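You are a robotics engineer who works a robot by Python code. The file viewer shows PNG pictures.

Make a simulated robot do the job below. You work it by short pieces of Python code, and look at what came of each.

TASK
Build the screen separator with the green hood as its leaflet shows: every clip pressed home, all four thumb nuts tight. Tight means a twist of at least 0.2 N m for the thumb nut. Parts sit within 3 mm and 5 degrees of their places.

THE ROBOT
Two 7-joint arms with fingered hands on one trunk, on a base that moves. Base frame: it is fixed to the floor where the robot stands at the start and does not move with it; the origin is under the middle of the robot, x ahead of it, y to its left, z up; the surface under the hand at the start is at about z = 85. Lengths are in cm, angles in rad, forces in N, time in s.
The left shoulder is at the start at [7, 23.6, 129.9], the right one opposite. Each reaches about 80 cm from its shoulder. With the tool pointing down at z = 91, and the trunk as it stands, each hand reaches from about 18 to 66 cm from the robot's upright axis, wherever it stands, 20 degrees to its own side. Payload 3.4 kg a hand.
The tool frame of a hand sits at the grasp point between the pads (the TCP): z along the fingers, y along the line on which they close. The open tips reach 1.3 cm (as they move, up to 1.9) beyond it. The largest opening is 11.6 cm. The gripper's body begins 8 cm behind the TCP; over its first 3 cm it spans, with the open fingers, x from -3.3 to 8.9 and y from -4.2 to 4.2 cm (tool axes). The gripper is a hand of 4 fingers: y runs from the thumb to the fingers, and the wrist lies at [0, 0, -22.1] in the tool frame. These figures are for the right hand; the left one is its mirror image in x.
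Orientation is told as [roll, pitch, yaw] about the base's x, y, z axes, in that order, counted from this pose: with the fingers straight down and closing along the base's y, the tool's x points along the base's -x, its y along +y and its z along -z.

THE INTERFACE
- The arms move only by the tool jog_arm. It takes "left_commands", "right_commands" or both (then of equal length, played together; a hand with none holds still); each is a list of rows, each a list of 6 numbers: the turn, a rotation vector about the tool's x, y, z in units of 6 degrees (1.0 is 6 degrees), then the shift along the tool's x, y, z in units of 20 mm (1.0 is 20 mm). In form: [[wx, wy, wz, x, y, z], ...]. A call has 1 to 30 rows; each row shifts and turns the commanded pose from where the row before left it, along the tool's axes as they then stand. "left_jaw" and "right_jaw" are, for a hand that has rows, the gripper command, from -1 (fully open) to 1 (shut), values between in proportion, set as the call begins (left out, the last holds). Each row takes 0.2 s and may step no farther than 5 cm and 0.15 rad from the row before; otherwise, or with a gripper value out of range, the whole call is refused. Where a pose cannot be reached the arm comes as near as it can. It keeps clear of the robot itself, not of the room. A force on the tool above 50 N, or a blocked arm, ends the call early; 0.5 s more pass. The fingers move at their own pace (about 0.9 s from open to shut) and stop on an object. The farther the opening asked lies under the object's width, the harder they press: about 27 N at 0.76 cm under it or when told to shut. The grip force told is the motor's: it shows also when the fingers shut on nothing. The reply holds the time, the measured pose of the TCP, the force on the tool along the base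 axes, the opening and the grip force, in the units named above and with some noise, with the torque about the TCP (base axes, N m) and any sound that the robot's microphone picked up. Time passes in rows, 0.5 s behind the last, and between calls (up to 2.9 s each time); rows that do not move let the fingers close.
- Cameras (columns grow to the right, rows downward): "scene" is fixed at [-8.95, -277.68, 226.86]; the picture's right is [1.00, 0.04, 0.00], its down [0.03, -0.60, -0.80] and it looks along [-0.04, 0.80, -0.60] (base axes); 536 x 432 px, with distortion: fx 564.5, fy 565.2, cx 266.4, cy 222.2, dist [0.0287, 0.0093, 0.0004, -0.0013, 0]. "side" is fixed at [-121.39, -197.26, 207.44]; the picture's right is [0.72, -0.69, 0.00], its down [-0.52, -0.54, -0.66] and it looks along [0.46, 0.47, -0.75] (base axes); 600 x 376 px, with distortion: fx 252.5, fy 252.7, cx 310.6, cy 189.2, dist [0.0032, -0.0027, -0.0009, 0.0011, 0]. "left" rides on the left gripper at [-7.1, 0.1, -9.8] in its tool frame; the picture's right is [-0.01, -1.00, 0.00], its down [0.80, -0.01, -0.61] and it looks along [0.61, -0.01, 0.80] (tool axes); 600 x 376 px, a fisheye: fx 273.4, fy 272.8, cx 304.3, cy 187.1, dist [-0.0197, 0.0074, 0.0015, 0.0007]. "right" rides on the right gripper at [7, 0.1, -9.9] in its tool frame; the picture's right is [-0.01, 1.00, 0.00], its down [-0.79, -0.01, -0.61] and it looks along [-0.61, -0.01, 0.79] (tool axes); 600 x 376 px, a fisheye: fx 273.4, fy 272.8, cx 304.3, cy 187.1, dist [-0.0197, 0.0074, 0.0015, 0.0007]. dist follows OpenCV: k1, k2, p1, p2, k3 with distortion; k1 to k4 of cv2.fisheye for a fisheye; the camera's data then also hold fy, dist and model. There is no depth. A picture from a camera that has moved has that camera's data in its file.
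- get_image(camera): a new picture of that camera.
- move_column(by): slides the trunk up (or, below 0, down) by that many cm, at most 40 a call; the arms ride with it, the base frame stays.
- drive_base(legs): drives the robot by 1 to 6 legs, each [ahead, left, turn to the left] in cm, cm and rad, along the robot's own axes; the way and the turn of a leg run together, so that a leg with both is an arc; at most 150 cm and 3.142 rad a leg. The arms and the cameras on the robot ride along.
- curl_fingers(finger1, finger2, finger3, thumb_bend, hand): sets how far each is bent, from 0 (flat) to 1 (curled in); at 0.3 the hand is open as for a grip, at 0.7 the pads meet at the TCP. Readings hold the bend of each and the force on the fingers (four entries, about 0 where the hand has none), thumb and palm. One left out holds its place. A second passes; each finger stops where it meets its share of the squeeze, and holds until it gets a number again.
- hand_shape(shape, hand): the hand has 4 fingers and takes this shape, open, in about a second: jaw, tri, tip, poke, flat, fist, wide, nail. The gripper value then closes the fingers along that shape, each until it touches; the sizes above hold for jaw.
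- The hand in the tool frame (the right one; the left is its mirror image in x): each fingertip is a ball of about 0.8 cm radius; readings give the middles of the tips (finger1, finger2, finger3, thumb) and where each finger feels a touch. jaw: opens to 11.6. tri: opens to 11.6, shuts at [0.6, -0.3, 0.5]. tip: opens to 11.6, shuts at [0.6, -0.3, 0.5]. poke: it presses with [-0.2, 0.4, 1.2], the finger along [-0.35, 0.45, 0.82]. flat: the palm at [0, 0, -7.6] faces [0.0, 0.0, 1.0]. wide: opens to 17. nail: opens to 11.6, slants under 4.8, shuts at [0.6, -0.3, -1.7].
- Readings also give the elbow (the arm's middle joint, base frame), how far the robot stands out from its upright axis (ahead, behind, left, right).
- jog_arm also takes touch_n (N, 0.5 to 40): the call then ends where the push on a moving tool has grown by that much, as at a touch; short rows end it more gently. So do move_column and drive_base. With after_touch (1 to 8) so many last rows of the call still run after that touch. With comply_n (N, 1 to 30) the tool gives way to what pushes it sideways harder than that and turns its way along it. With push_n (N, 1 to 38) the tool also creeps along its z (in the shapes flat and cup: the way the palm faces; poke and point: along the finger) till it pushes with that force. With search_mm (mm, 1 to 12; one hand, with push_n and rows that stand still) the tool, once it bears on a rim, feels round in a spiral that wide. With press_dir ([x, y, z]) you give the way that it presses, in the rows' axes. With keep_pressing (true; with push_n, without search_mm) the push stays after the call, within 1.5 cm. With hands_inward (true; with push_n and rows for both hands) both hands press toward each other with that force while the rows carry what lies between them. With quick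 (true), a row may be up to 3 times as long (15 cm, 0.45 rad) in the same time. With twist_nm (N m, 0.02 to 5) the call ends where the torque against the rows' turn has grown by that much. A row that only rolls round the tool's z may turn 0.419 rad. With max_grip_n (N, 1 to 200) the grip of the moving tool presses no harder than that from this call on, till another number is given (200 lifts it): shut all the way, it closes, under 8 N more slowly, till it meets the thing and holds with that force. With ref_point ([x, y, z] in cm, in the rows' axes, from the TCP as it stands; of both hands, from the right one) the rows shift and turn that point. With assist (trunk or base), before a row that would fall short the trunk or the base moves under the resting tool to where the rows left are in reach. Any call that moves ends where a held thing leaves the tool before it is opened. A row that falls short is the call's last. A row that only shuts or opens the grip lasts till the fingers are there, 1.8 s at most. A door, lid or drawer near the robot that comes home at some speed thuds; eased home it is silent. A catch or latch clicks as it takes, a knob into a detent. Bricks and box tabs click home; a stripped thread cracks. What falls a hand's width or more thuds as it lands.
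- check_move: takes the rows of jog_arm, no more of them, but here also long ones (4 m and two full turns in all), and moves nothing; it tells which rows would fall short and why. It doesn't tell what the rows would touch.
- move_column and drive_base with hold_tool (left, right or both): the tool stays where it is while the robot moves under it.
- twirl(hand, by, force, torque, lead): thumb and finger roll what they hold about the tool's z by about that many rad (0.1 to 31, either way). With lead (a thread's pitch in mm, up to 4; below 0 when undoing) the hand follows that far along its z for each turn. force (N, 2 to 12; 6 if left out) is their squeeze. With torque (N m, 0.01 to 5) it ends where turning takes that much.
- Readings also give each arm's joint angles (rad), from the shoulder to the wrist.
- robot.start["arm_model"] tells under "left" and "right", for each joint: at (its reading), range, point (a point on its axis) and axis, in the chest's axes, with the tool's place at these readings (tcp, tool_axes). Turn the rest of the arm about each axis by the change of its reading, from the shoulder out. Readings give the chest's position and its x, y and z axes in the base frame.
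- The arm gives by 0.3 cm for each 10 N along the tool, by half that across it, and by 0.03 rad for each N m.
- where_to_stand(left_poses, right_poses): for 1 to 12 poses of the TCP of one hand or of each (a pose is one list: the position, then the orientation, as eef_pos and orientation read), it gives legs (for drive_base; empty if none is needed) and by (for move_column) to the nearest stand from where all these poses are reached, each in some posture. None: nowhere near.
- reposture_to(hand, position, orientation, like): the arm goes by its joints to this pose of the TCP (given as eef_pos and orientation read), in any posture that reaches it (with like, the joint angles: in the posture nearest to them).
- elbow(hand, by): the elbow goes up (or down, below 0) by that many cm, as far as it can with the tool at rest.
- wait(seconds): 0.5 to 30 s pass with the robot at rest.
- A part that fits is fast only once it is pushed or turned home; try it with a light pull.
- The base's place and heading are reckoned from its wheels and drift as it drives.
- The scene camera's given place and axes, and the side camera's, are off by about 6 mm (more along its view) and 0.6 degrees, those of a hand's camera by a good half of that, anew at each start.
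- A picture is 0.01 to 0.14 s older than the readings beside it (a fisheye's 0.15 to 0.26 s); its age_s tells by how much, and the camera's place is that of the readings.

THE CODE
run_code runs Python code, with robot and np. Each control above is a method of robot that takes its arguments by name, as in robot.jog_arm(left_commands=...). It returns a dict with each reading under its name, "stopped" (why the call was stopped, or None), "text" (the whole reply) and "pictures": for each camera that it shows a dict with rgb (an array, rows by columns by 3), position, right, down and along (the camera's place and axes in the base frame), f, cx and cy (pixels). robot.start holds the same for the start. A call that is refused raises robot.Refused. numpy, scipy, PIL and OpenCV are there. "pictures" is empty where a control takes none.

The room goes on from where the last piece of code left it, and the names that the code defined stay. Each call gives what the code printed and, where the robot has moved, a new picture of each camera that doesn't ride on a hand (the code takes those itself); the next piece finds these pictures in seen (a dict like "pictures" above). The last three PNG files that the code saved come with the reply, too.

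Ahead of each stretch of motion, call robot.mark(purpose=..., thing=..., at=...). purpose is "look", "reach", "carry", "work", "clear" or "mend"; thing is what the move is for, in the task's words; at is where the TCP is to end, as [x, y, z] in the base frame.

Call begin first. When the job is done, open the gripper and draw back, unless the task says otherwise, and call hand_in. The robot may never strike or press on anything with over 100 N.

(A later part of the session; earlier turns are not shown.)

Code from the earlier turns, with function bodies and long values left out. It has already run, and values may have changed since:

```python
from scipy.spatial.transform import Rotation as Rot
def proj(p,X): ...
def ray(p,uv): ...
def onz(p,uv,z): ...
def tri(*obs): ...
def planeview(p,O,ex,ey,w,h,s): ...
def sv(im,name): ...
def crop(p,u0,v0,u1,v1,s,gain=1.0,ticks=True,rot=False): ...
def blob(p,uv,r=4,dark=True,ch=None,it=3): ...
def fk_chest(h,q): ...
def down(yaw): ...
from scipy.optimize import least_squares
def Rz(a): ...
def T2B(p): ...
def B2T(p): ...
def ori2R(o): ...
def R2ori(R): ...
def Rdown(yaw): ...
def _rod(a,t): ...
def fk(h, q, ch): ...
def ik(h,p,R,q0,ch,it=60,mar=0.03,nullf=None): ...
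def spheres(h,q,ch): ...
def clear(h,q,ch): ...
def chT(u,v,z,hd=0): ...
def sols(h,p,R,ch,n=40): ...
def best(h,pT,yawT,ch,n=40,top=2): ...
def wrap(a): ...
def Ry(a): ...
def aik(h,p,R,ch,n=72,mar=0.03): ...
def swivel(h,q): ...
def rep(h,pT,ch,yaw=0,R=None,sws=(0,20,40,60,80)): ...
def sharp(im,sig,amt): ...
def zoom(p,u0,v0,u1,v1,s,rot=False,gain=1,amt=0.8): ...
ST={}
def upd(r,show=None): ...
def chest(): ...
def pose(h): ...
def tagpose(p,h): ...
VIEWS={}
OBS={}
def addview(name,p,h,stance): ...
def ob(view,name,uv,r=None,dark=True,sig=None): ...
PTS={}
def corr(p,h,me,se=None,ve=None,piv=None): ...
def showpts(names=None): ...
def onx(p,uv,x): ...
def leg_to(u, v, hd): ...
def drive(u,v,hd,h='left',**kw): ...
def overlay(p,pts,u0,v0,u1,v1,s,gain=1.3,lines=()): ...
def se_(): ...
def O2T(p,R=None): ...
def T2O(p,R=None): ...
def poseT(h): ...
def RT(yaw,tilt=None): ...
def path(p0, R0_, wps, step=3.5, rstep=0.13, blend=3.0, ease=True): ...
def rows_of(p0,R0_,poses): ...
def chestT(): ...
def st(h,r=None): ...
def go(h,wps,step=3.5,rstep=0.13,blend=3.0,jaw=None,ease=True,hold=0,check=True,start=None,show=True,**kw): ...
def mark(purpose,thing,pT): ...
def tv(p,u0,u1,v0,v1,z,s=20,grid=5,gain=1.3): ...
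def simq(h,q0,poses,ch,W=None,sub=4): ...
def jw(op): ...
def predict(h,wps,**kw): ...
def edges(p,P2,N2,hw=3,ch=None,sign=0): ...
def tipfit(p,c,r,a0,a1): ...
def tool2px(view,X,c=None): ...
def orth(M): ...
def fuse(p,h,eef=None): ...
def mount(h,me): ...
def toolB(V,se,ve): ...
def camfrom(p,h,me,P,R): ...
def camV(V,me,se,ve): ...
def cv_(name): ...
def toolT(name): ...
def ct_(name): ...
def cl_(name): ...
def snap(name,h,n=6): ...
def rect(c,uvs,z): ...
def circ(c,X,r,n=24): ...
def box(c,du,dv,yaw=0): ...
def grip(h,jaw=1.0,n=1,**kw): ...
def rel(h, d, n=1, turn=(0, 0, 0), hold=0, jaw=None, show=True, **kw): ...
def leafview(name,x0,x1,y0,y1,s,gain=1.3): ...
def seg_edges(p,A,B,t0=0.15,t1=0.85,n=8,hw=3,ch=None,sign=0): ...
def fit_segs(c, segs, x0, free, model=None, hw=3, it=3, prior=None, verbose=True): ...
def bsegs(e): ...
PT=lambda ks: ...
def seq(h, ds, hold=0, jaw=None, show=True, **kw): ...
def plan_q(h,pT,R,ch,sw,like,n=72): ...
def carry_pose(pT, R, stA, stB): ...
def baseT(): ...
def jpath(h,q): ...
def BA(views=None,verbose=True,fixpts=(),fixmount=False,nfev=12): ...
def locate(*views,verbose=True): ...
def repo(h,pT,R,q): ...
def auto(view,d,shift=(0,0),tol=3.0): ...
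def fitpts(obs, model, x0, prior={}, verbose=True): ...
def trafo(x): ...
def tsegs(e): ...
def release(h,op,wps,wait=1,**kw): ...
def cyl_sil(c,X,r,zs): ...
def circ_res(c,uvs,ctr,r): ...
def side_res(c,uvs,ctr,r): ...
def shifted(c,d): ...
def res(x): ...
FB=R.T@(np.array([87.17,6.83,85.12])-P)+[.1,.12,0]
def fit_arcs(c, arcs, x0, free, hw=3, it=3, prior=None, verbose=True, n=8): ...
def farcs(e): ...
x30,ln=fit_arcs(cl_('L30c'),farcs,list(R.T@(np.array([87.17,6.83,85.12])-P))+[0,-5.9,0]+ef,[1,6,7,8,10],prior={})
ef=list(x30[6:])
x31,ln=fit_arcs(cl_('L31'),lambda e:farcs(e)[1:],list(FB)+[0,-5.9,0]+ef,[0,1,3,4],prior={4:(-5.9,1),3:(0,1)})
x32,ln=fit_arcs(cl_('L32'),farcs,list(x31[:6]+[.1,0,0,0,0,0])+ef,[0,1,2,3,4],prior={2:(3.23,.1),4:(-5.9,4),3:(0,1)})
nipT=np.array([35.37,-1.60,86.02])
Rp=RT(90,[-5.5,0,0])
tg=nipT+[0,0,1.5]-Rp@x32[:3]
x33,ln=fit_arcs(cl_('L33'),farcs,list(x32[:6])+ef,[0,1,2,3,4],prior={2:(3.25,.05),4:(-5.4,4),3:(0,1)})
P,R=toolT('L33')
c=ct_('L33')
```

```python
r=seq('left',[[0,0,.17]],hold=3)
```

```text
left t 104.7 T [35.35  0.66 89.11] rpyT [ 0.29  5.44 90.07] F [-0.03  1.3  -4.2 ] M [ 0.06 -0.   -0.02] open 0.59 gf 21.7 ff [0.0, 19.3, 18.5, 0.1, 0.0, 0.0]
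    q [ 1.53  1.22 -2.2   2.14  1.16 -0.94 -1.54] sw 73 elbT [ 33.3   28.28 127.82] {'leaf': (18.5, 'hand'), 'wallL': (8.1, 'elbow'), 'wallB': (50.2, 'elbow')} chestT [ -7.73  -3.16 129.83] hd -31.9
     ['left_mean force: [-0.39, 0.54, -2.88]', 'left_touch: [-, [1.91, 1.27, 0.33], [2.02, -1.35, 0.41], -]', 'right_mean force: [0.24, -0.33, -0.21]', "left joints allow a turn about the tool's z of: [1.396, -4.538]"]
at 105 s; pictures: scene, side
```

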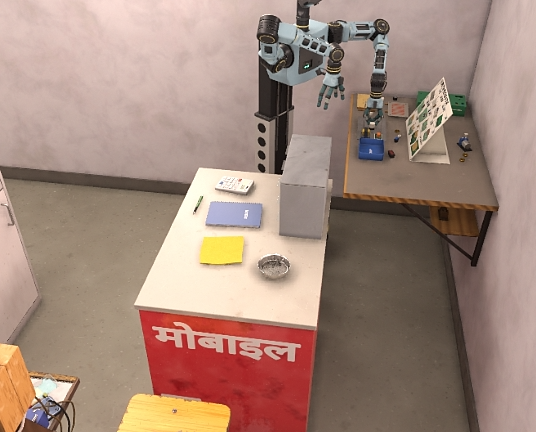

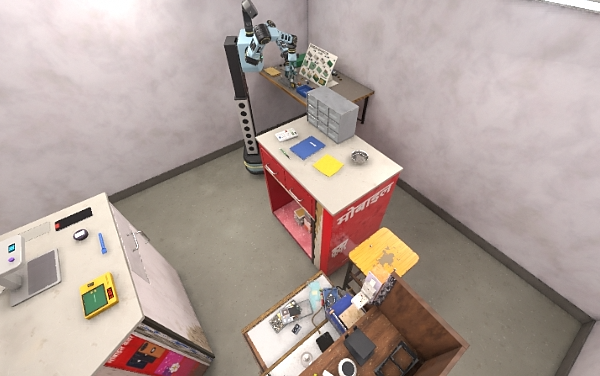

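```python
sv(crop(VIEWS['L28']['p'],190,20,270,85,14,1.6),'a.png'); sv(crop(VIEWS['L2']['p'],175,135,225,200,14,1.6),'b.png'); sv(crop(VIEWS['L3']['p'],255,0,320,45,14,1.6),'c.png')
```

```text
at 105 s; pictures: a.png, b.png, c.png
```

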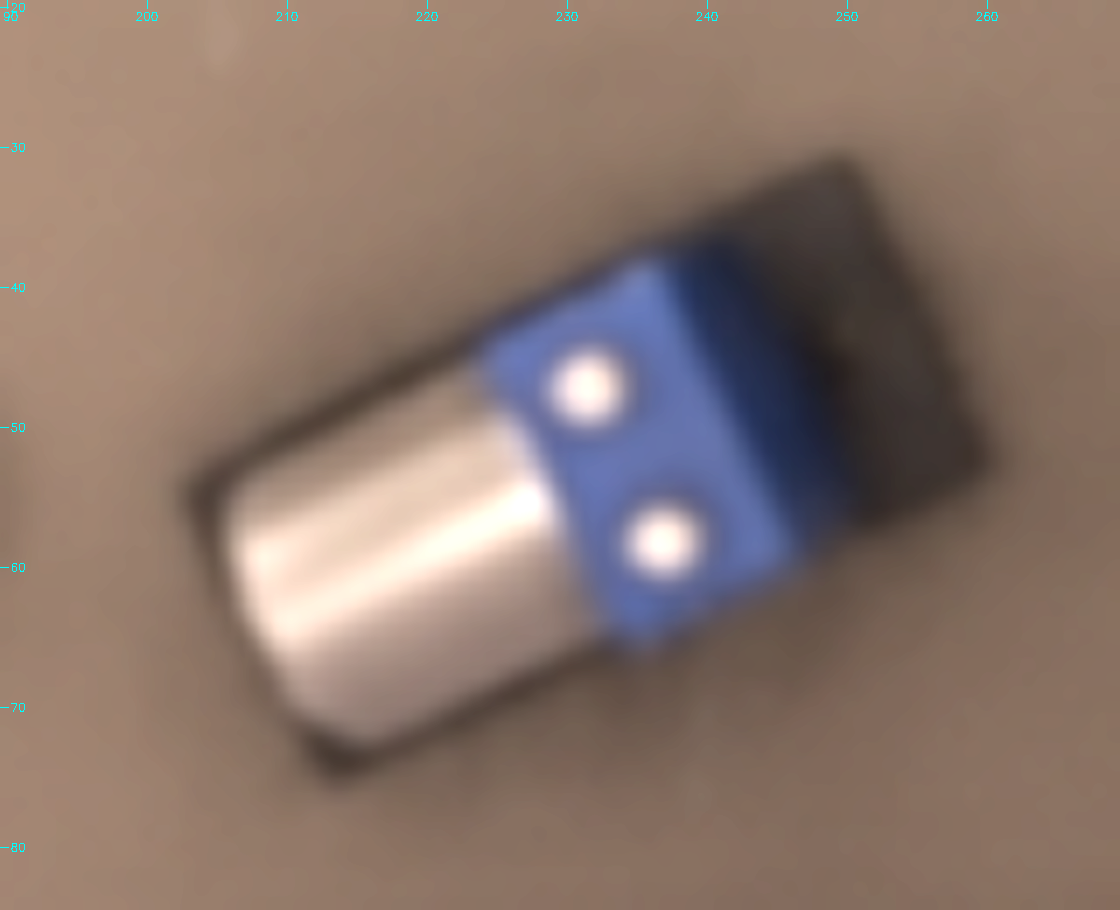

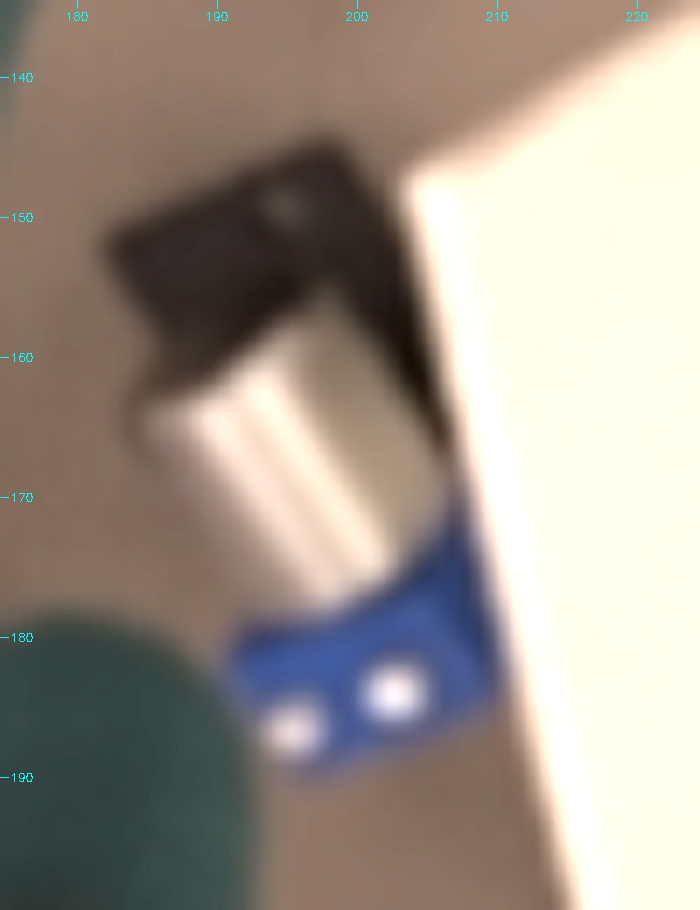

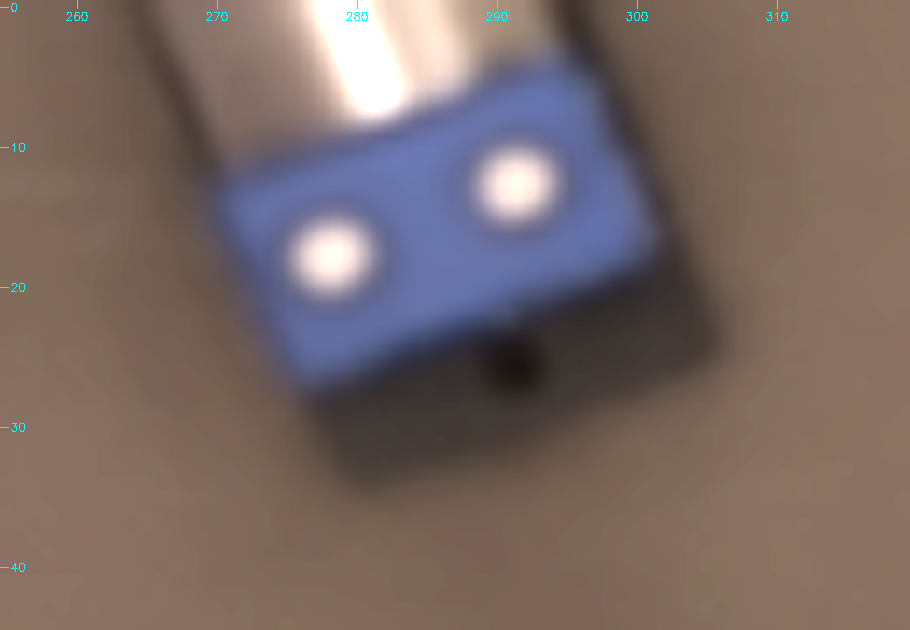

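```python
def pump(x):
    u,v,yaw,zf,A,B,h0,h1,hw,H,l2,l1,w1,nl,nw,nz=x; R=Rz(np.radians(yaw)); f=lambda l,w,z:np.array([u,v,0])+R@[w,l,0]+[0,0,z]
    return dict(fHp=f(A,B,zf),fHm=f(A,-B,zf),fMp=f(-A,B,zf),fMm=f(-A,-B,zf),h0p=f(h0,hw,H),h0m=f(h0,-hw,H),h1p=f(h1,hw,H),h1m=f(h1,-hw,H),hole2=f(l2,0,zf),hole1=f(l1,w1,zf),pn1=f(nl,nw,nz),pn2=f(nl,-nw,nz))
c28,c2,c3=ct_('L28'),ct_('L2'),ct_('L3')
obs=[(c28,k,uv) for k,uv in dict(fHm=(250.2,30.3),fHp=(260.7,53),fMm=(202,54.3),fMp=(213.2,76),h1m=(236.3,37.8),h1p=(246.2,60.2),h0m=(223,44.8),h0p=(234.2,66.7),pn1=(236.8,58.2),pn2=(231.5,47.1)).items()]
obs+=[(c2,k,uv) for k,uv in dict(fMp=(181.6,151.6),fMm=(198.2,143.8),hole1=(194.6,149),pn1=(195.5,186.6),pn2=(202.6,184)).items()]
obs+=[(c3,k,uv) for k,uv in dict(fHp=(279.8,34.8),fHm=(306.3,24.8),h0p=(269.2,12.8),h0m=(295.3,3.3),h1p=(276,27.7),h1m=(301.6,17.6),hole2=(291.2,25.4),pn1=(278.2,17.7),pn2=(291.3,12.6)).items()]
xp=fitpts(obs,pump,[81.6,-11.8,22,85.55,4.3,2,.9,3.1,1.85,89,3.6,-3.6,-.8,2,.9,89.6],{3:(85.55,.15)})
print({k:v for k,v in pump(xp).items() if k.startswith('hole')})
```

```text
x [81.754, -11.695, 21.428, 85.286, 4.301, 2.047, 0.768, 2.909, 1.8, 89.2, 3.567, -3.657, -0.848, 1.808, 0.893, 89.56] 
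sd [0.02, 0.025, 0.281, 0.075, 0.025, 0.026, 0.049, 0.043, 0.024, 0.153, 0.067, 0.092, 0.104, 0.037, 0.026, 0.071] 
res [-0.4, -0.1, -0.1, 0.2, -0.1, -0.1, -0.1, -0.4, -0.0, 0.3, 0.7, -0.2, -0.0, -0.1, -0.5, -0.6, -0.0, -0.1, -0.1, 0.2, -0.0, -0.1, -0.4, 0.3, 0.0, 0.0, -0.0, 0.0, 0.2, -0.1, 0.1, 0.1, 0.4, 0.2, -0.3, 0.5, -0.0, -0.1, -0.8, -0.2, -0.3, 0.1, 0.2, -0.1, 0.0, -0.0, 0.1, 0.1, -0.7]
{'hole2': array([80.45, -8.37, 85.29]), 'hole1': array([ 82.3 , -15.41,  85.29])}
at 105 s; pictures: none, as the robot has not moved
```

```python
mark('clear','filter',[36,1,101])
release('left',5.2,[([0,0,7],None),([37.5,0.3,101],RT(93,[-2,0,0]))])
pp,RR=carry_pose([81,-9.5,117.5],RT(111.4),baseT(),(20,-6,-35)); print(pp,np.degrees(R2ori(RR)))
q,sw=plan_q('left',pp,RR,chestT(),62,ST['left_joint angles']); print(q,sw); jpath('left',q)
mark('reach','pump',[81.75,-11.7,87.75])
repo('left',pp,RR,q)
drive(20,-6,-35)
p=snap('L34','left'); sv(overlay(ct_('L34'),PT(['spD','nut1','nut2','pn1','pn2','leafTR','leafBR']),130,0,480,250,4,1.3),'b.png')
```

```text
left t 107.0 T [ 37.45   0.29 101.07] rpyT [-0.11  1.95 92.88] F [-0.47 -0.35  0.9 ] M [-0.01 -0.    0.  ] open 5.21 gf 0.1 ff [0.0, 0.1, 0.0, 0.0, 0.1, 0.0]
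    q [ 1.75  1.32 -2.    2.25  1.44 -1.31 -1.6 ] sw 82 elbT [ 31.89  30.21 130.2 ] {'leaf': (22.9, 'hand'), 'wallL': (6.1, 'elbow'), 'wallB': (48.2, 'hand')} chestT [ -7.75  -3.2  129.84] hd -31.9
     ["left joints allow a turn about the tool's z of: [1.396, -4.538]"]
[ 53.27  -2.95 117.5 ] [  0.     0.   114.55]
[ 2.28  0.84 -2.31  1.46  2.04 -1.47 -1.74] 64.99999999999997
{'leaf': (16.9, 'hand'), 'wallL': (6.1, 'elbow'), 'wallB': (32.2, 'hand')}
[[37.3, 0.4, 101.2], [41.6, -0.2, 103.1], [45.8, -0.9, 106.4], [49.8, -1.9, 111.2], [53.3, -2.8, 117.7]]
left t 109.3 T [ 53.21  -3.02 117.57] rpyT [  0.    -0.17 114.31] F [-0.78 -0.28 -0.3 ] M [-0.02 -0.04  0.  ] open 5.21 gf 0.0 ff [0.0, 0.0, 0.0, 0.0, 0.1, 0.0]
    q [ 2.21  0.89 -2.19  1.48  1.97 -1.52 -1.71] sw 70 elbT [ 34.47  21.38 140.5 ] {'leaf': (18.5, 'hand'), 'wallL': (15.1, 'elbow'), 'wallB': (32.5, 'hand')} chestT [ -7.68  -3.34 130.1 ] hd -31.9
leg [24.99 12.66 -0.06]
left t 111.9 T [ 81.41  -9.45 117.4 ] rpyT [  0.17  -0.29 111.39] F [-1.22  0.18  0.2 ] M [ 0.02 -0.01 -0.01] open 5.21 gf 0.1 ff [0.0, 0.0, 0.0, 0.0, 0.0, 0.1]
    q [ 2.21  0.89 -2.19  1.48  1.97 -1.52 -1.71] sw 70 elbT [ 63.91  15.92 140.2 ] {'leaf': (15.6, 'hand'), 'wallL': (20.2, 'elbow'), 'wallB': (4.3, 'hand')} chestT [ 20.55  -6.47 130.08] hd -34.5
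odo [19.32, -8.66, -0.702] stance 7
Traceback (most recent call last):
  File "code77", line 9, in <module>
    p=snap('L34','left'); sv(overlay(ct_('L34'),PT(['spD','nut1','nut2','pn1','pn2','leafTR','leafBR']),130,0,480,250,4,1.3),'b.png')
                                                ~~^^^^^^^^^^^^^^^^^^^^^^^^^^^^^^^^^^^^^^^^^^^^^^^^^^^^^
  File "code33", line 4, in <lambda>
    PT=lambda ks:{k:B2T(PTS[k]) for k in ks}
                        ~~~^^^
KeyError: 'nut1'
at 112 s; pictures: scene, side
```

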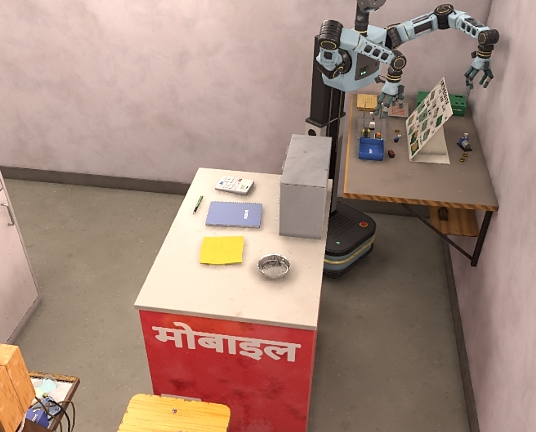

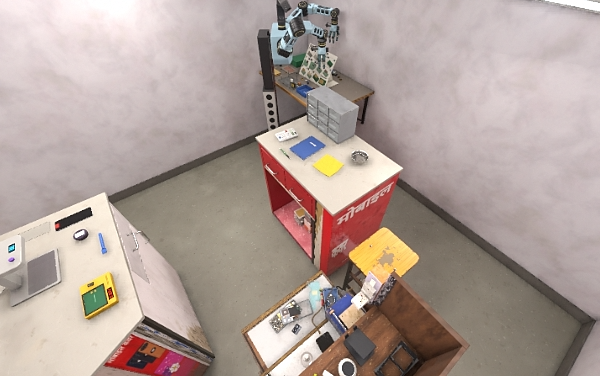

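```python
for k in ['nut1','nut2']:
    PTS[k]=tri((cv_('L2'),OBS['L2'][k][0]),(cv_('L28'),OBS['L28'][k][0]))[0]
showpts(['nut1','nut2'])
sv(overlay(ct_('L34'),PT(['spD','nut1','nut2','pn1','pn2','leafTR','leafBR']),130,0,480,250,4,1.3),'b.png')
```

```text
nut1 [ 81.04 -20.81  86.06] | nut2 [ 79.01 -26.05  86.03] |
at 112 s; pictures: b.png
```

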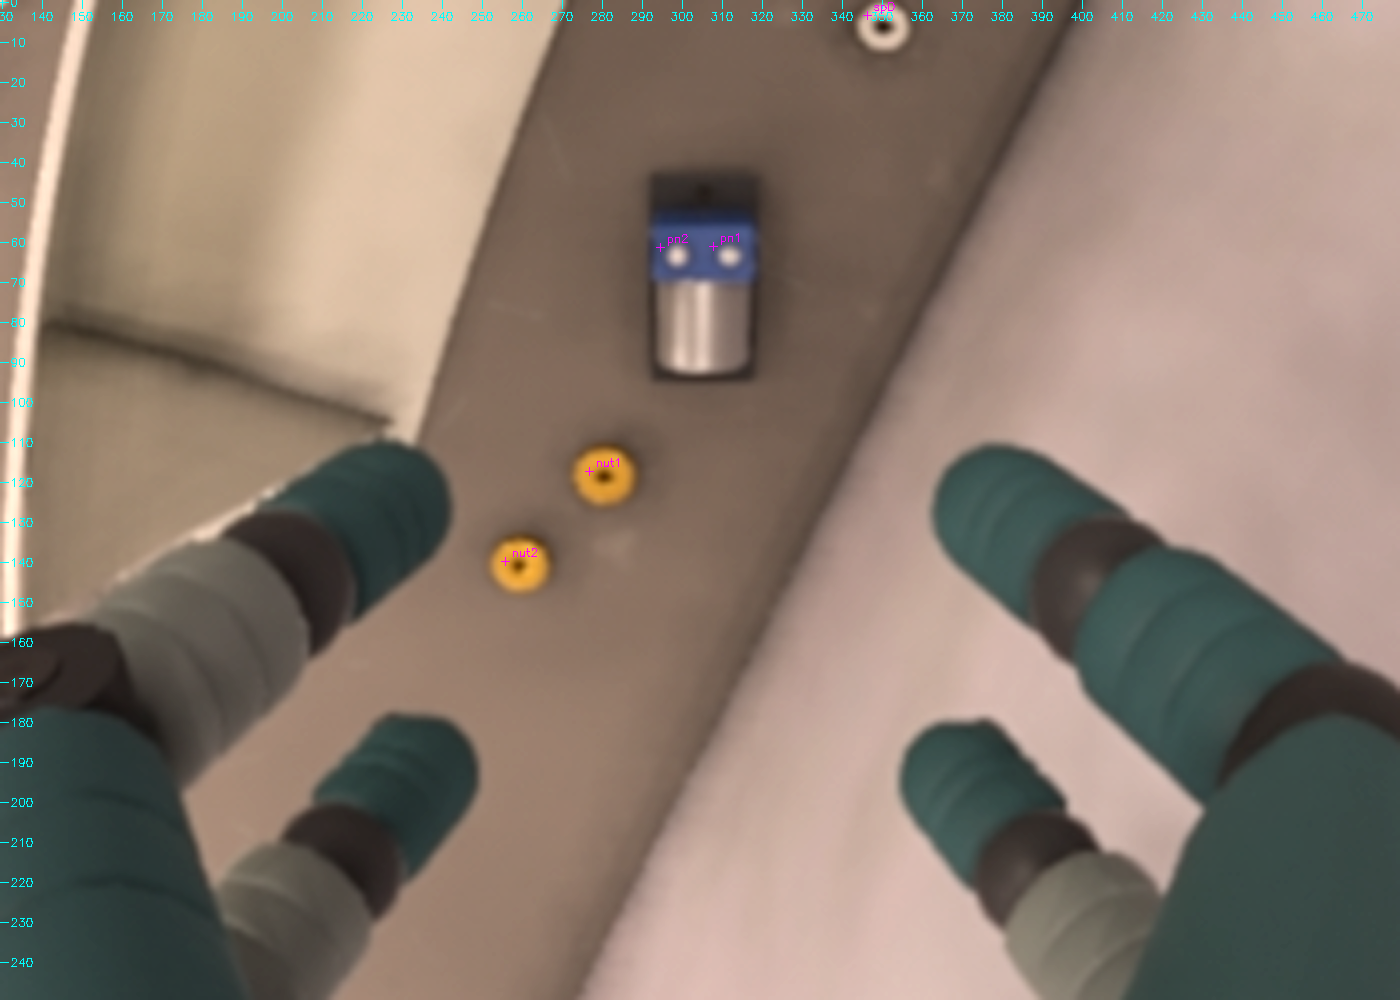

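```python
ob('L34','nut1',(280.6,118.5),2.8); ob('L34','nut2',(259.2,141),2.8); ob('L34','spD',(350.4,6.2),3); ob('L34','pn1',(311.8,63.6),3.5,False); ob('L34','pn2',(298.8,63.5),3.5,False)
locate('L34')
def onxt(view,uv,x):
    c=cl_(view); r=ray(c,uv); return c['position']+r*(x-c['position'][0])/r[0]
for v,pts in [('L15',[(110,182),(133,170),(200,142),(104,280)]),('L8',[(157,165),(183,158),(260,141),(129,265)]),('L1',[(103,182),(126,173),(153,137),(124,295)])]:
    print(v,[onxt(v,u,-1.9).round(1).tolist() for u in pts])
Rq=RT(111.4); pc=np.array([81.75,-11.7,87.75])
predict('left',[([81.3,-11,105],Rq),(pc+[0,0,7],Rq),(pc,Rq)])
```

```text
{7: [-0.6447, 0.0734, -0.0066]}
L34 rms 0.12 [-0.004, 0.001, 0.098, -0.002, 0.001, 0.0] []
tool [ 80.68  -9.33 117.44] [  0.27  -0.16 111.5 ]
L15 [[-1.9, 7.0, -3.6], [-1.9, 6.3, -2.9], [-1.9, 4.1, -0.9], [-1.9, 4.7, -7.6]]
L8 [[-1.9, 5.3, -2.6], [-1.9, 4.4, -2.1], [-1.9, 1.6, -1.0], [-1.9, 4.2, -7.0]]
L1 [[-1.9, 7.4, -3.6], [-1.9, 6.5, -3.1], [-1.9, 6.8, -0.2], [-1.9, 3.9, -7.9]]
pred q [ 1.55  0.65 -2.27  1.17  1.88 -0.91 -1.75] sw 55 {'leaf': (4.2, 'fore'), 'wallL': (20.2, 'elbow'), 'wallB': (4.0, 'hand')}
at 112 s; pictures: none, as the robot has not moved
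```

```python
go('left',[([81.0,-11,106],Rq),(pc+[-.2,0,6],Rq)],start=toolT('L34'),jaw=jw(4.9),hold=1)
p=snap('L35','left'); M=pump(xp)
sv(overlay(ct_('L35'),{k:M[k] for k in ['hole2','pn1','pn2']}|PT(['nut1','nut2']),215,30,390,250,5,1.8,[[M[k] for k in ['fHp','fHm','fMm','fMp','fHp']],[M[k] for k in ['h0p','h0m','h1m','h1p','h0p']]]),'a.png')
```

```text
left t 114.1 T [ 81.49 -11.64  93.85] rpyT [ -0.17  -0.06 111.52] F [0.25 0.53 0.5 ] M [-0.02 -0.04 -0.02] open 4.88 gf 0.0 ff [0.1, 0.0, 0.0, 0.0, 0.0, 0.1]
    q [ 1.62  0.77 -2.13  1.3   1.76 -1.08 -1.68] sw 65 elbT [ 66.28  10.91 129.65] {'leaf': (7.5, 'fore'), 'wallL': (25.2, 'elbow'), 'wallB': (4.3, 'hand')} chestT [ 19.61  -6.57 130.26] hd -34.3
     ["left joints allow a turn about the tool's z of: [1.222, -4.712]"]
at 114 s; pictures: scene, side, a.png
```

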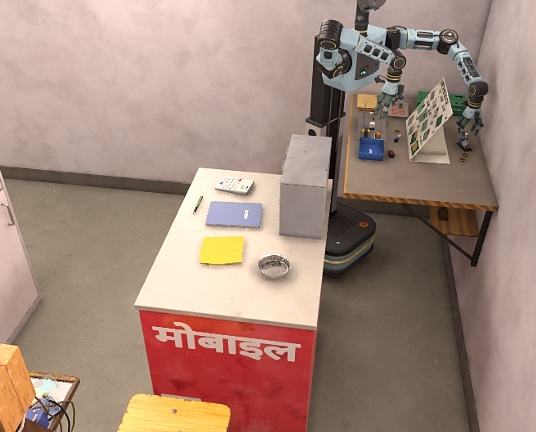

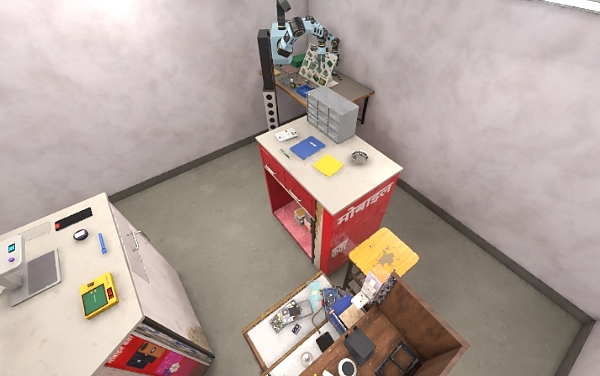

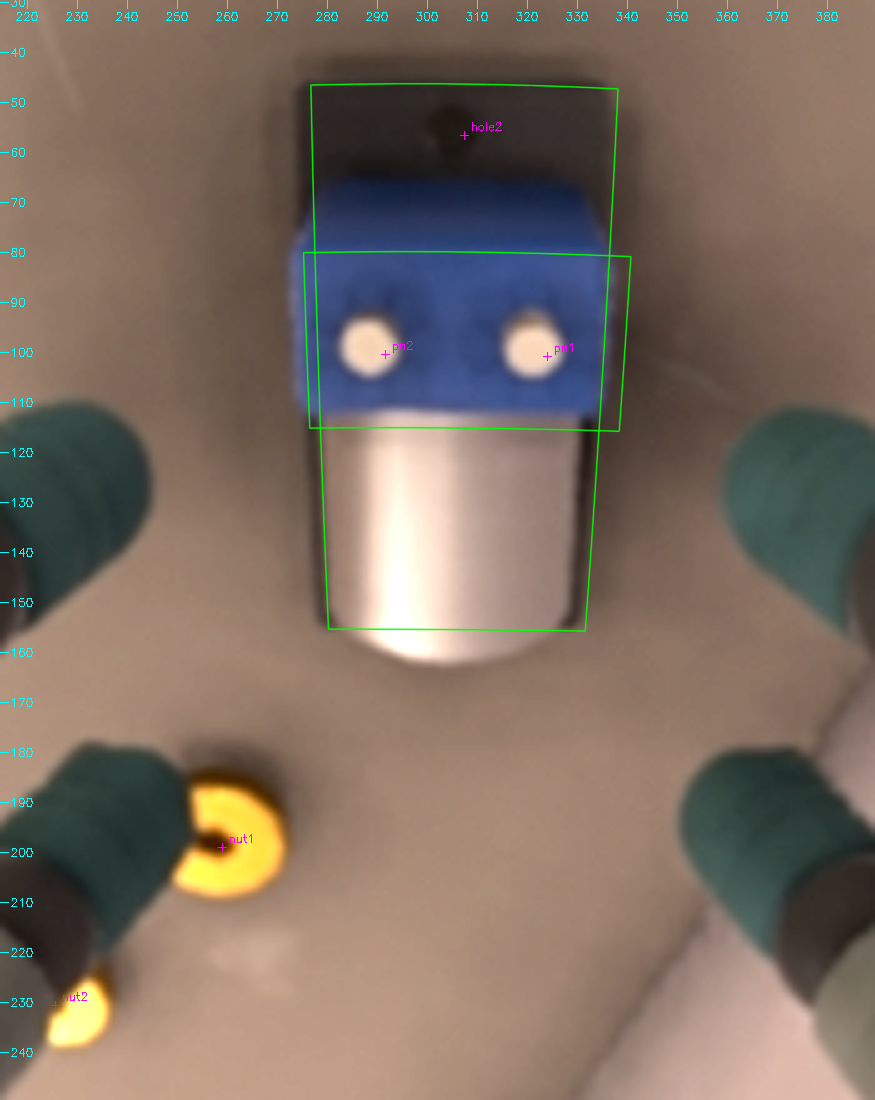

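```python
ob('L35','pn1',(321.2,99.6),7,False); ob('L35','pn2',(288.4,99),7,False); ob('L35','nut1',(257,198))
locate('L34','L35')
c35=ct_('L35'); c34=ct_('L34')
obs35=[(c35,k,uv) for k,uv in dict(fHm=(273.8,46),fHp=(336.2,46.2),hole2=(305,55.6),h1m=(272.8,78.5),h1p=(336.3,79),h0m=(274,112),h0p=(335.2,112.3),fMm=(277.8,155),fMp=(330.8,155),pn1=tuple(OBS['L35']['pn1'][0]),pn2=tuple(OBS['L35']['pn2'][0])).items()]
xp=fitpts(obs+obs35,pump,xp,{3:(85.55,.1)})
u,v,yaw=xp[:3]; Rr=Rz(np.radians(yaw)); ax=Rr@[0,1,0]; lat=Rr@[1,0,0]
def mres(x):
    r_,zc,le=x; o=[]
    for uv in [(279,130),(330.3,130),(279.7,148),(328.8,148)]:
        d=ray(c35,uv); n=np.cross(d,ax); n/=np.linalg.norm(n); o.append((abs((np.array([u,v,zc])-c35['position'])@n)-r_)*17)
    o+=list(proj(c35,np.array([u,v,zc+r_])+ax*le)-[303.5,162.2]); o+=[(proj(c35,np.array([u,v,zc+r_])+ax*xp[6])[1]-111.3)]
    o+=[(proj(c34,np.array([u,v,zc+r_])+ax*le)[1]-93), (zc-r_-85.6)/.3]
    return o
s=least_squares(mres,[1.6,87.3,-2.9]); print(s.x,np.round(s.fun,1))
```

```text
{7: [-0.5444, -0.0035, -0.0052]}
L34 rms 0.12 [-0.063, 0.006, 0.097, -0.002, 0.003, -0.001] []
L35 rms 0.26 [0.064, -0.007, -0.011, -0.001, 0.001, 0.001] []
tool [ 81.66 -11.71  93.81] [ -0.     0.11 111.63]
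x [81.769, -11.697, 21.693, 85.329, 4.295, 2.072, 0.783, 2.871, 1.792, 88.925, 3.573, -3.661, -0.905, 1.815, 0.902, 89.56] 
sd [0.012, 0.02, 0.146, 0.059, 0.017, 0.015, 0.044, 0.036, 0.015, 0.103, 0.031, 0.09, 0.1, 0.03, 0.014, 0.058] 
res [-0.7, -0.2, -0.1, 0.4, -0.2, 0.1, 0.0, -0.1, 0.1, 0.3, 0.8, -0.5, 0.5, -0.3, 0.0, -1.0, 0.0, 0.0, -0.1, 0.2, -0.3, 0.1, -0.5, 0.4, 0.0, -0.0, -0.1, 0.1, 0.2, -0.1, -0.0, 0.1, 0.6, -0.0, -0.0, 0.6, -0.1, -0.0, -0.7, -0.6, -0.5, -0.3, 0.2, -0.1, -0.1, 0.0, 0.1, 0.0, -0.2, -0.2, -0.1, 0.0, -0.2, -0.0, -0.1, -0.1, 0.7, -0.1, 0.1, 0.2, -0.2, 0.3, 0.1, -0.2, -0.7, 0.1, -0.0, -0.2, 0.1, 0.1, -0.9]
[ 1.73 87.13 -2.78] [-0.2  0.5 -0.1  0.1  0.7  0.2  0.3 -0.3 -0.7]
at 114 s; pictures: none, as the robot has not moved
```

```python
Rq=RT(90+xp[2]); pc=np.array([xp[0],xp[1],87.55])
go('left',[(pc+[0,0,3],Rq),(pc,Rq)],start=toolT('L35'),step=2.0,blend=1.5)
r=grip('left',1.0,n=3,max_grip_n=28)
p=snap('L36','left'); M=pump(xp)
sv(overlay(ct_('L36'),{k:M[k] for k in ['hole2','pn1','pn2']},225,40,385,260,5,1.9,[[M[k] for k in ['fHp','fHm','fMm','fMp','fHp']]]),'a.png')
```

```text
left t 115.6 T [ 81.71 -11.67  87.48] rpyT [ -0.06   0.06 111.6 ] F [-0.07 -0.31  0.6 ] M [ 0.01 -0.02 -0.02] open 4.88 gf 0.1 ff [0.0, 0.0, 0.0, 0.0, 0.1, 0.0]
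    q [ 1.48  0.68 -2.15  1.15  1.79 -0.96 -1.74] sw 61 elbT [ 66.01   8.74 126.64] {'leaf': (3.7, 'fore'), 'wallL': (27.4, 'elbow'), 'wallB': (3.9, 'hand')} chestT [ 19.76  -6.65 129.99] hd -34.2
     ["left joints allow a turn about the tool's z of: [1.222, -4.712]"]
left t 117.7 T [ 81.71 -11.65  87.44] rpyT [ -0.17  -0.06 111.6 ] F [ 0.15 -0.49  0.8 ] M [-0.02  0.03 -0.02] open 3.24 gf 27.0 ff [24.9, 24.3, 23.8, 0.0, 25.0, 0.0]
    q [ 1.48  0.68 -2.15  1.15  1.79 -0.96 -1.74] sw 61 elbT [ 66.01   8.74 126.64] {'leaf': (3.7, 'fore'), 'wallL': (27.4, 'elbow'), 'wallB': (3.9, 'hand')} chestT [ 19.77  -6.66 129.99] hd -34.2
     ['left_mean force: [0.2, 0.21, 0.18]', 'left_touch: [[-1.91, 1.88, 0.38], [1.89, 1.8, 0.31], [1.99, -1.63, 0.31], [-1.93, -1.71, 0.28]]', 'right_mean force: [0.06, 0.14, -0.17]', "left joints allow a turn about the tool's z of: [1.222, -4.712]"]
    tips [[-1.91, 2.31, 0.27], [1.89, 2.25, 0.41], [1.83, -2.06, 0.47], [-1.9, -2.23, 0.26]]
at 118 s; pictures: scene, side, a.png
```

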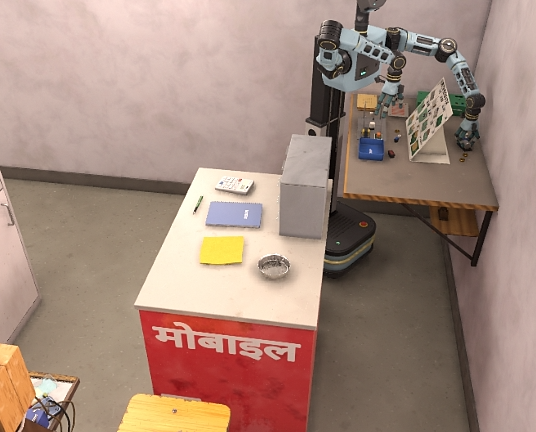

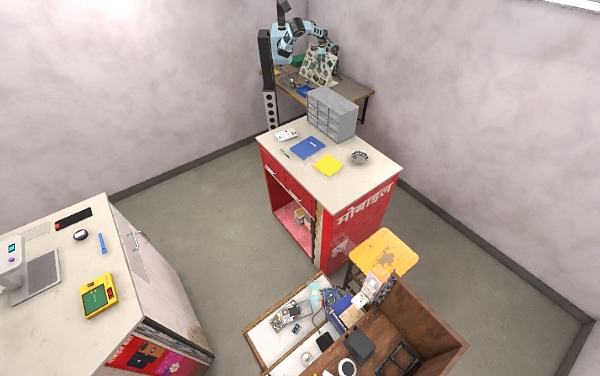

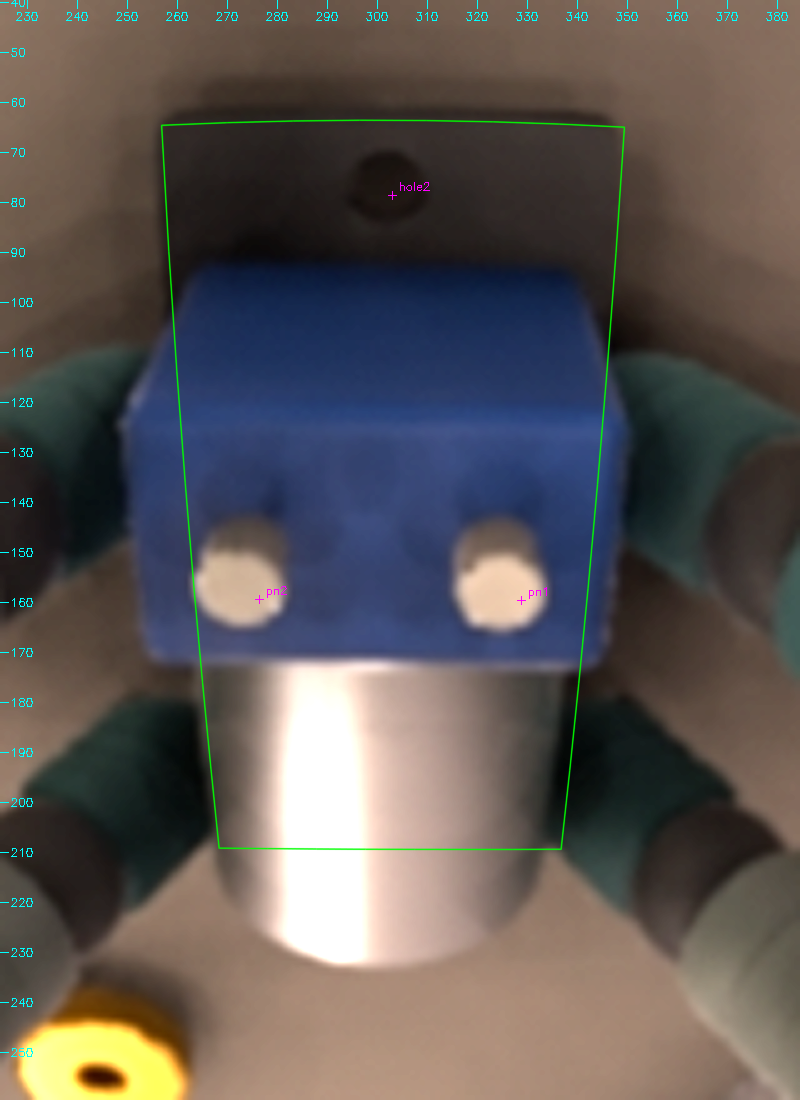

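```python
mark('carry','pump',[35.36,5.44,88.5])
wp=[([81.3,-11.5,96],Rq),([80.8,-11,105],RT(122)),([78,-8,118.5],RT(175))]
predict('left',wp); go('left',wp,rstep=.145); print(ST['left_touch'])
drive(-9,-5,-32)
wp=[([40,1,108],RT(-120)),([35.4,5.2,99.5],RT(-90))]
predict('left',wp+[([35.4,5.4,88.5],RT(-90))],rstep=.145)
```

```text
pred q [ 2.23  0.99 -2.11  1.62  1.91 -1.59 -0.52] sw 76 {'leaf': (4.7, 'fore'), 'wallL': (17.6, 'elbow'), 'wallB': (3.9, 'hand')}
left t 121.0 T [ 78.21  -8.   118.64] rpyT [ -0.06  -0.17 174.91] F [ 1.06  0.41 -1.3 ] M [0.04 0.01 0.02] open 3.24 gf 27.4 ff [25.0, 24.0, 24.1, 0.0, 25.0, 0.1]
    q [ 2.24  0.99 -2.11  1.62  1.92 -1.59 -0.52] sw 76 elbT [ 62.8   18.61 139.29] {'leaf': (15.0, 'hand'), 'wallL': (17.6, 'elbow'), 'wallB': (7.6, 'hand')} chestT [ 19.78  -6.61 130.  ] hd -34.2
     ['left_touch: [[-1.89, 1.84, 0.44], [1.94, 1.81, 0.34], [1.91, -1.52, 0.32], [-1.82, -1.73, 0.27]]', "left joints allow a turn about the tool's z of: [2.443, -3.491]"]
[[-1.89, 1.84, 0.44], [1.94, 1.81, 0.34], [1.91, -1.52, 0.32], [-1.82, -1.73, 0.27]]
leg [-24.71 -14.38   0.04]
left t 123.4 T [ 48.95  -3.98 118.82] rpyT [ -0.06  -0.06 176.86] F [-0.21 -0.83 -1.6 ] M [-0.02  0.02  0.01] open 3.24 gf 27.1 ff [25.1, 24.1, 24.0, 0.0, 25.0, 0.1]
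    q [ 2.24  0.99 -2.11  1.62  1.92 -1.59 -0.52] sw 76 elbT [ 32.9   21.82 139.5 ] {'leaf': (22.5, 'hand'), 'wallL': (14.5, 'elbow'), 'wallB': (36.9, 'hand')} chestT [ -9.45  -4.73 130.09] hd -32.6
     ['left_touch: [[-1.94, 1.91, 0.46], [1.89, 1.86, 0.24], [1.89, -1.53, 0.32], [-1.89, -1.69, 0.27]]']
odo [-9.27, -3.99, -0.674] stance 8
pred q [ 1.82  1.32 -2.55  2.13  1.18 -0.93  1.48] sw 66 {'leaf': (18.4, 'hand'), 'wallL': (3.5, 'elbow'), 'wallB': (37.4, 'hand')}
at 123 s; pictures: scene, side
```

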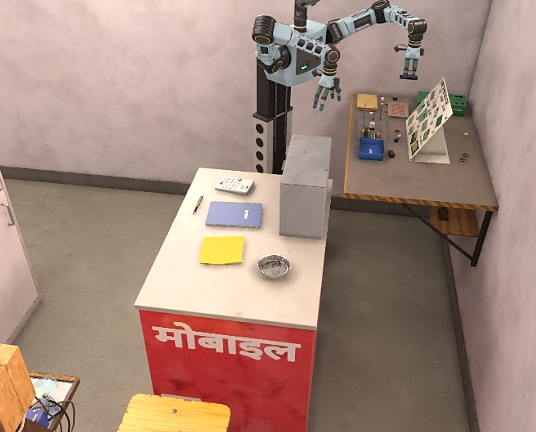

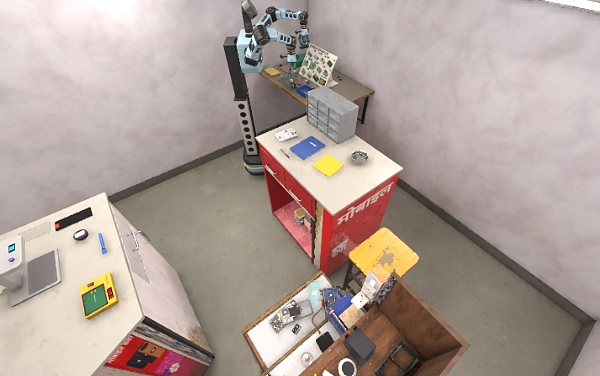

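```python
go('left',wp,rstep=.145,hold=1)
p=snap('L37','left'); sv(overlay(ct_('L37'),PT(PTS),130,0,480,315,4,1.3),'a.png')
```

```text
left t 126.5 T [35.37  5.26 99.43] rpyT [ -0.11   0.11 -90.02] F [-0.27  0.68 -1.7 ] M [-0.    0.01  0.  ] open 3.22 gf 26.9 ff [25.4, 24.3, 25.8, 0.1, 24.1, 0.1]
    q [ 1.94  1.58 -2.26  2.32  1.34 -1.34  1.34] sw 84 elbT [ 25.98  33.22 129.48] {'leaf': (23.9, 'hand'), 'wallL': (3.2, 'elbow'), 'wallB': (50.3, 'hand')} chestT [ -9.44  -4.65 130.29] hd -32.6
     ['left_touch: [[-1.91, 1.8, 0.37], [1.89, 1.66, 0.3], [1.89, -1.66, 0.3], [-1.89, -1.78, 0.29]]', "left joints allow a turn about the tool's z of: [4.363, -1.571]"]
at 126 s; pictures: scene, side, a.png
```

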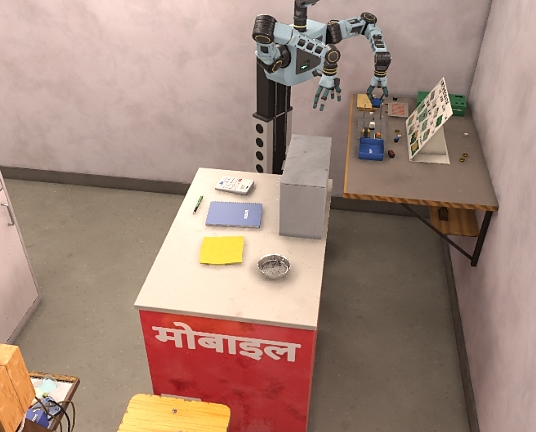

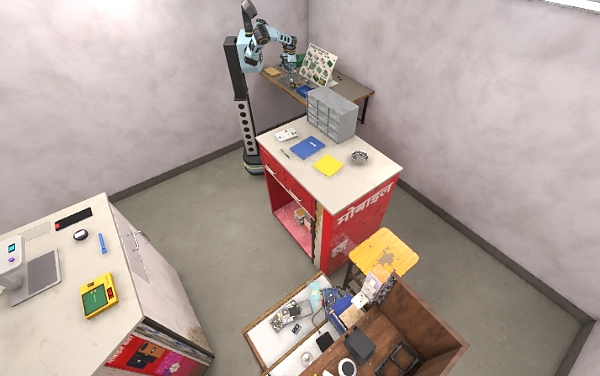

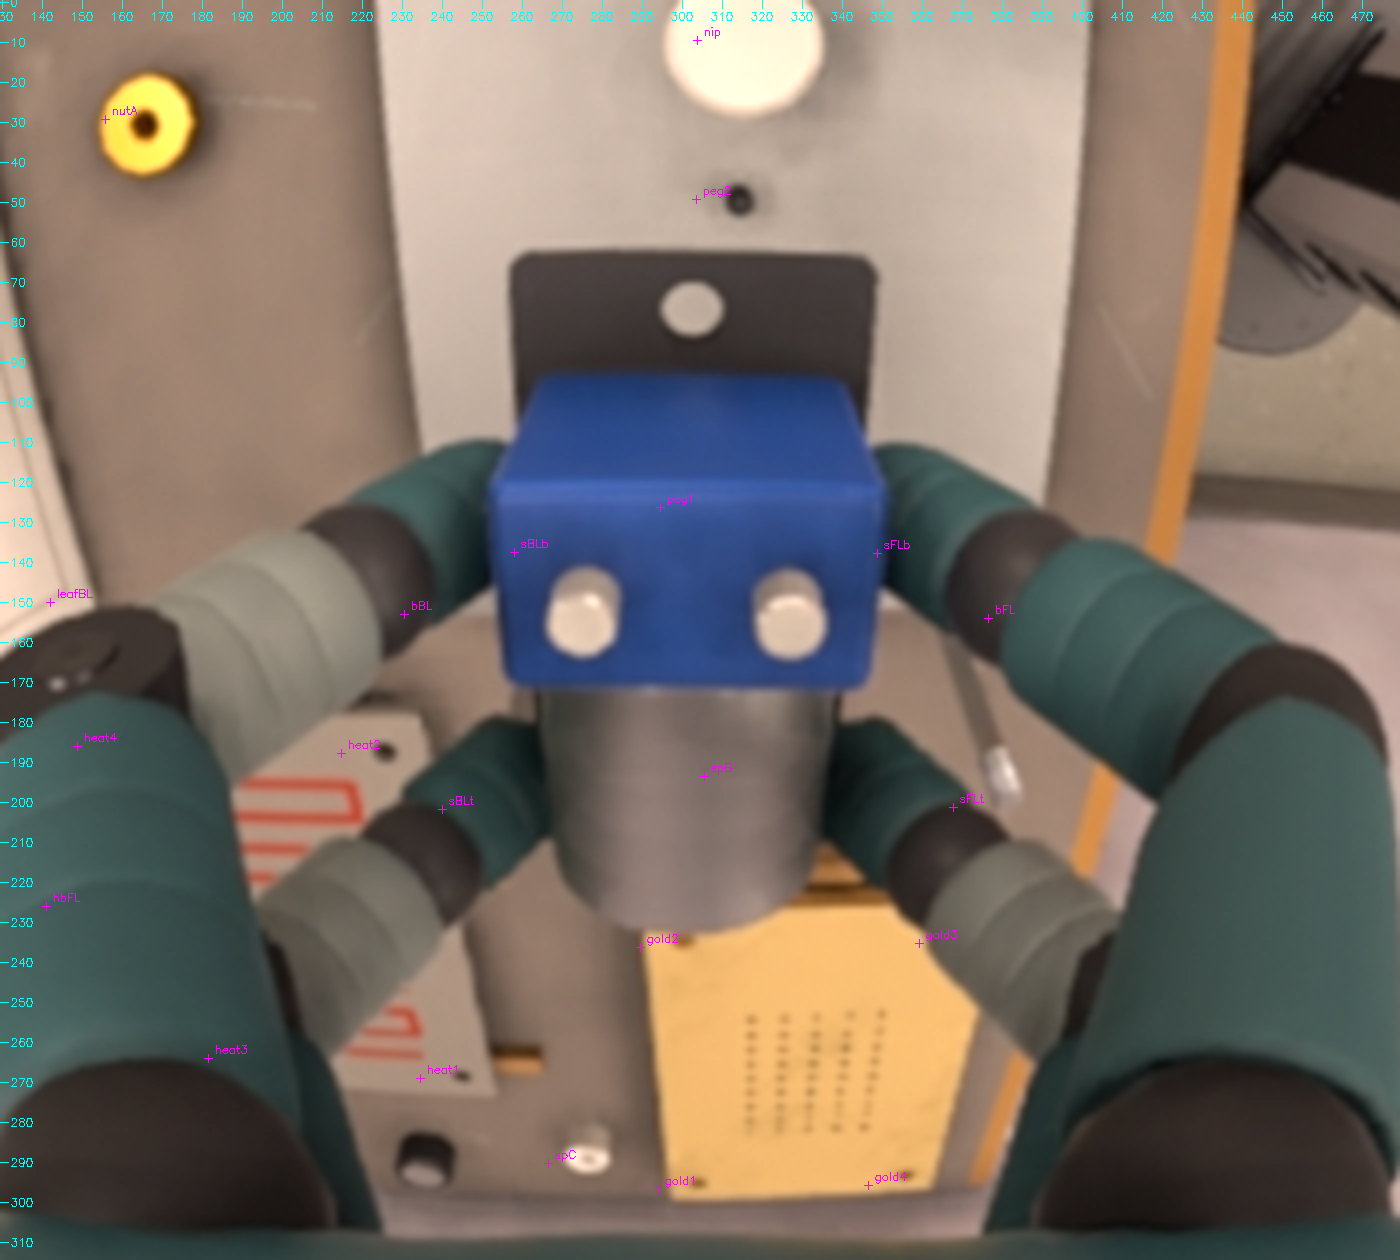

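```python
for k,uv,r_ in [('nutA',(165.8,30.7),5),('peg2',(314.5,49.6),6),('heat2',(225.7,187.2),4),('heat1',(244.7,268.5),3),('gold1',(303.7,295),2.5),('gold4',(356.3,293),2.5)]: ob('L37',k,uv,r_)
ob('L37','spC',(276.5,289)); ob('L37','sFLt',(381.3,198.3),sig=1)
locate('L37')
# pump frame like the tool: x from head (-) to motor (+), z down, origin at foot top centre
def parcs(e):
    A,B,l2,rh,h1,h0,hw,H=e
    return [('seg',(-A,-B,0.2),(-A,B,0.2),.15,.85),('seg',(-A,B,0),(A,B,0),.04,.2),('seg',(-A,-B,0),(A,-B,0),.04,.2),('arc',0.1,rh,0,170,-l2,0),('arc',0.1,rh,180,350,-l2,0),
            ('seg',(-h0,-hw,-H),(-h0,hw,-H),.2,.8),('seg',(-h1,hw,-H),(-h0,hw,-H),.15,.85),('seg',(-h1,-hw,-H),(-h0,-hw,-H),.15,.85),('seg',(-h1,-hw,0),(-h1,hw,0),.15,.85)]
ep=[4.3,2.0,3.6,.34,2.87,.78,1.79,3.55]
x36,ln=fit_arcs(cl_('L36'),lambda e:parcs(e)[3:],[0,0,2.1,0,0,0]+ep,[0,1,3,5,10,11,12,13],prior={13:(3.55,.1),11:(.78,.05)})
x37,ln=fit_arcs(cl_('L37'),parcs,[0,0,2.1,0,0,0]+ep,[0,1,3,4,5,6,7,9,10,11,12,13],prior={13:(x36[13],.02),11:(x36[11],.02),10:(x36[10],.02),4:(0,1)})
sv(overlay(cl_('L37'),{},240,40,365,185,8,1.5,ln),'a.png')
```

```text
{8: [0.3367, -0.2631, -0.0251]}
L37 rms 0.15 [0.005, -0.002, 0.316, 0.002, -0.002, -0.001] []
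tool [36.32  5.1  99.71] [  0.02   0.17 -91.18]
fit [0.001, 0.012, 2.1, 1.359, 0.0, -0.446, 4.3, 2.0, 3.6, 0.34, 2.855, 0.793, 1.807, 3.533] res [-0.26, -0.23, -0.06, 0.01, 0.01, -0.01] sd [0.45, 0.18, 0.46, 0.27, 0.18, 0.18]
fit [-0.008, 0.03, 2.1, 0.342, 0.081, 0.227, 4.291, 2.085, 3.6, 0.329, 2.827, 0.796, 1.773, 3.531] res [0.0, 0.01, 0.01, 0.01, -0.01, -0.05, 0.1, 0.01, -0.03] sd [0.13, 0.08, 0.13, 0.21, 0.2, 0.3, 0.43, 0.32, 0.1]
at 126 s; pictures: a.png
```

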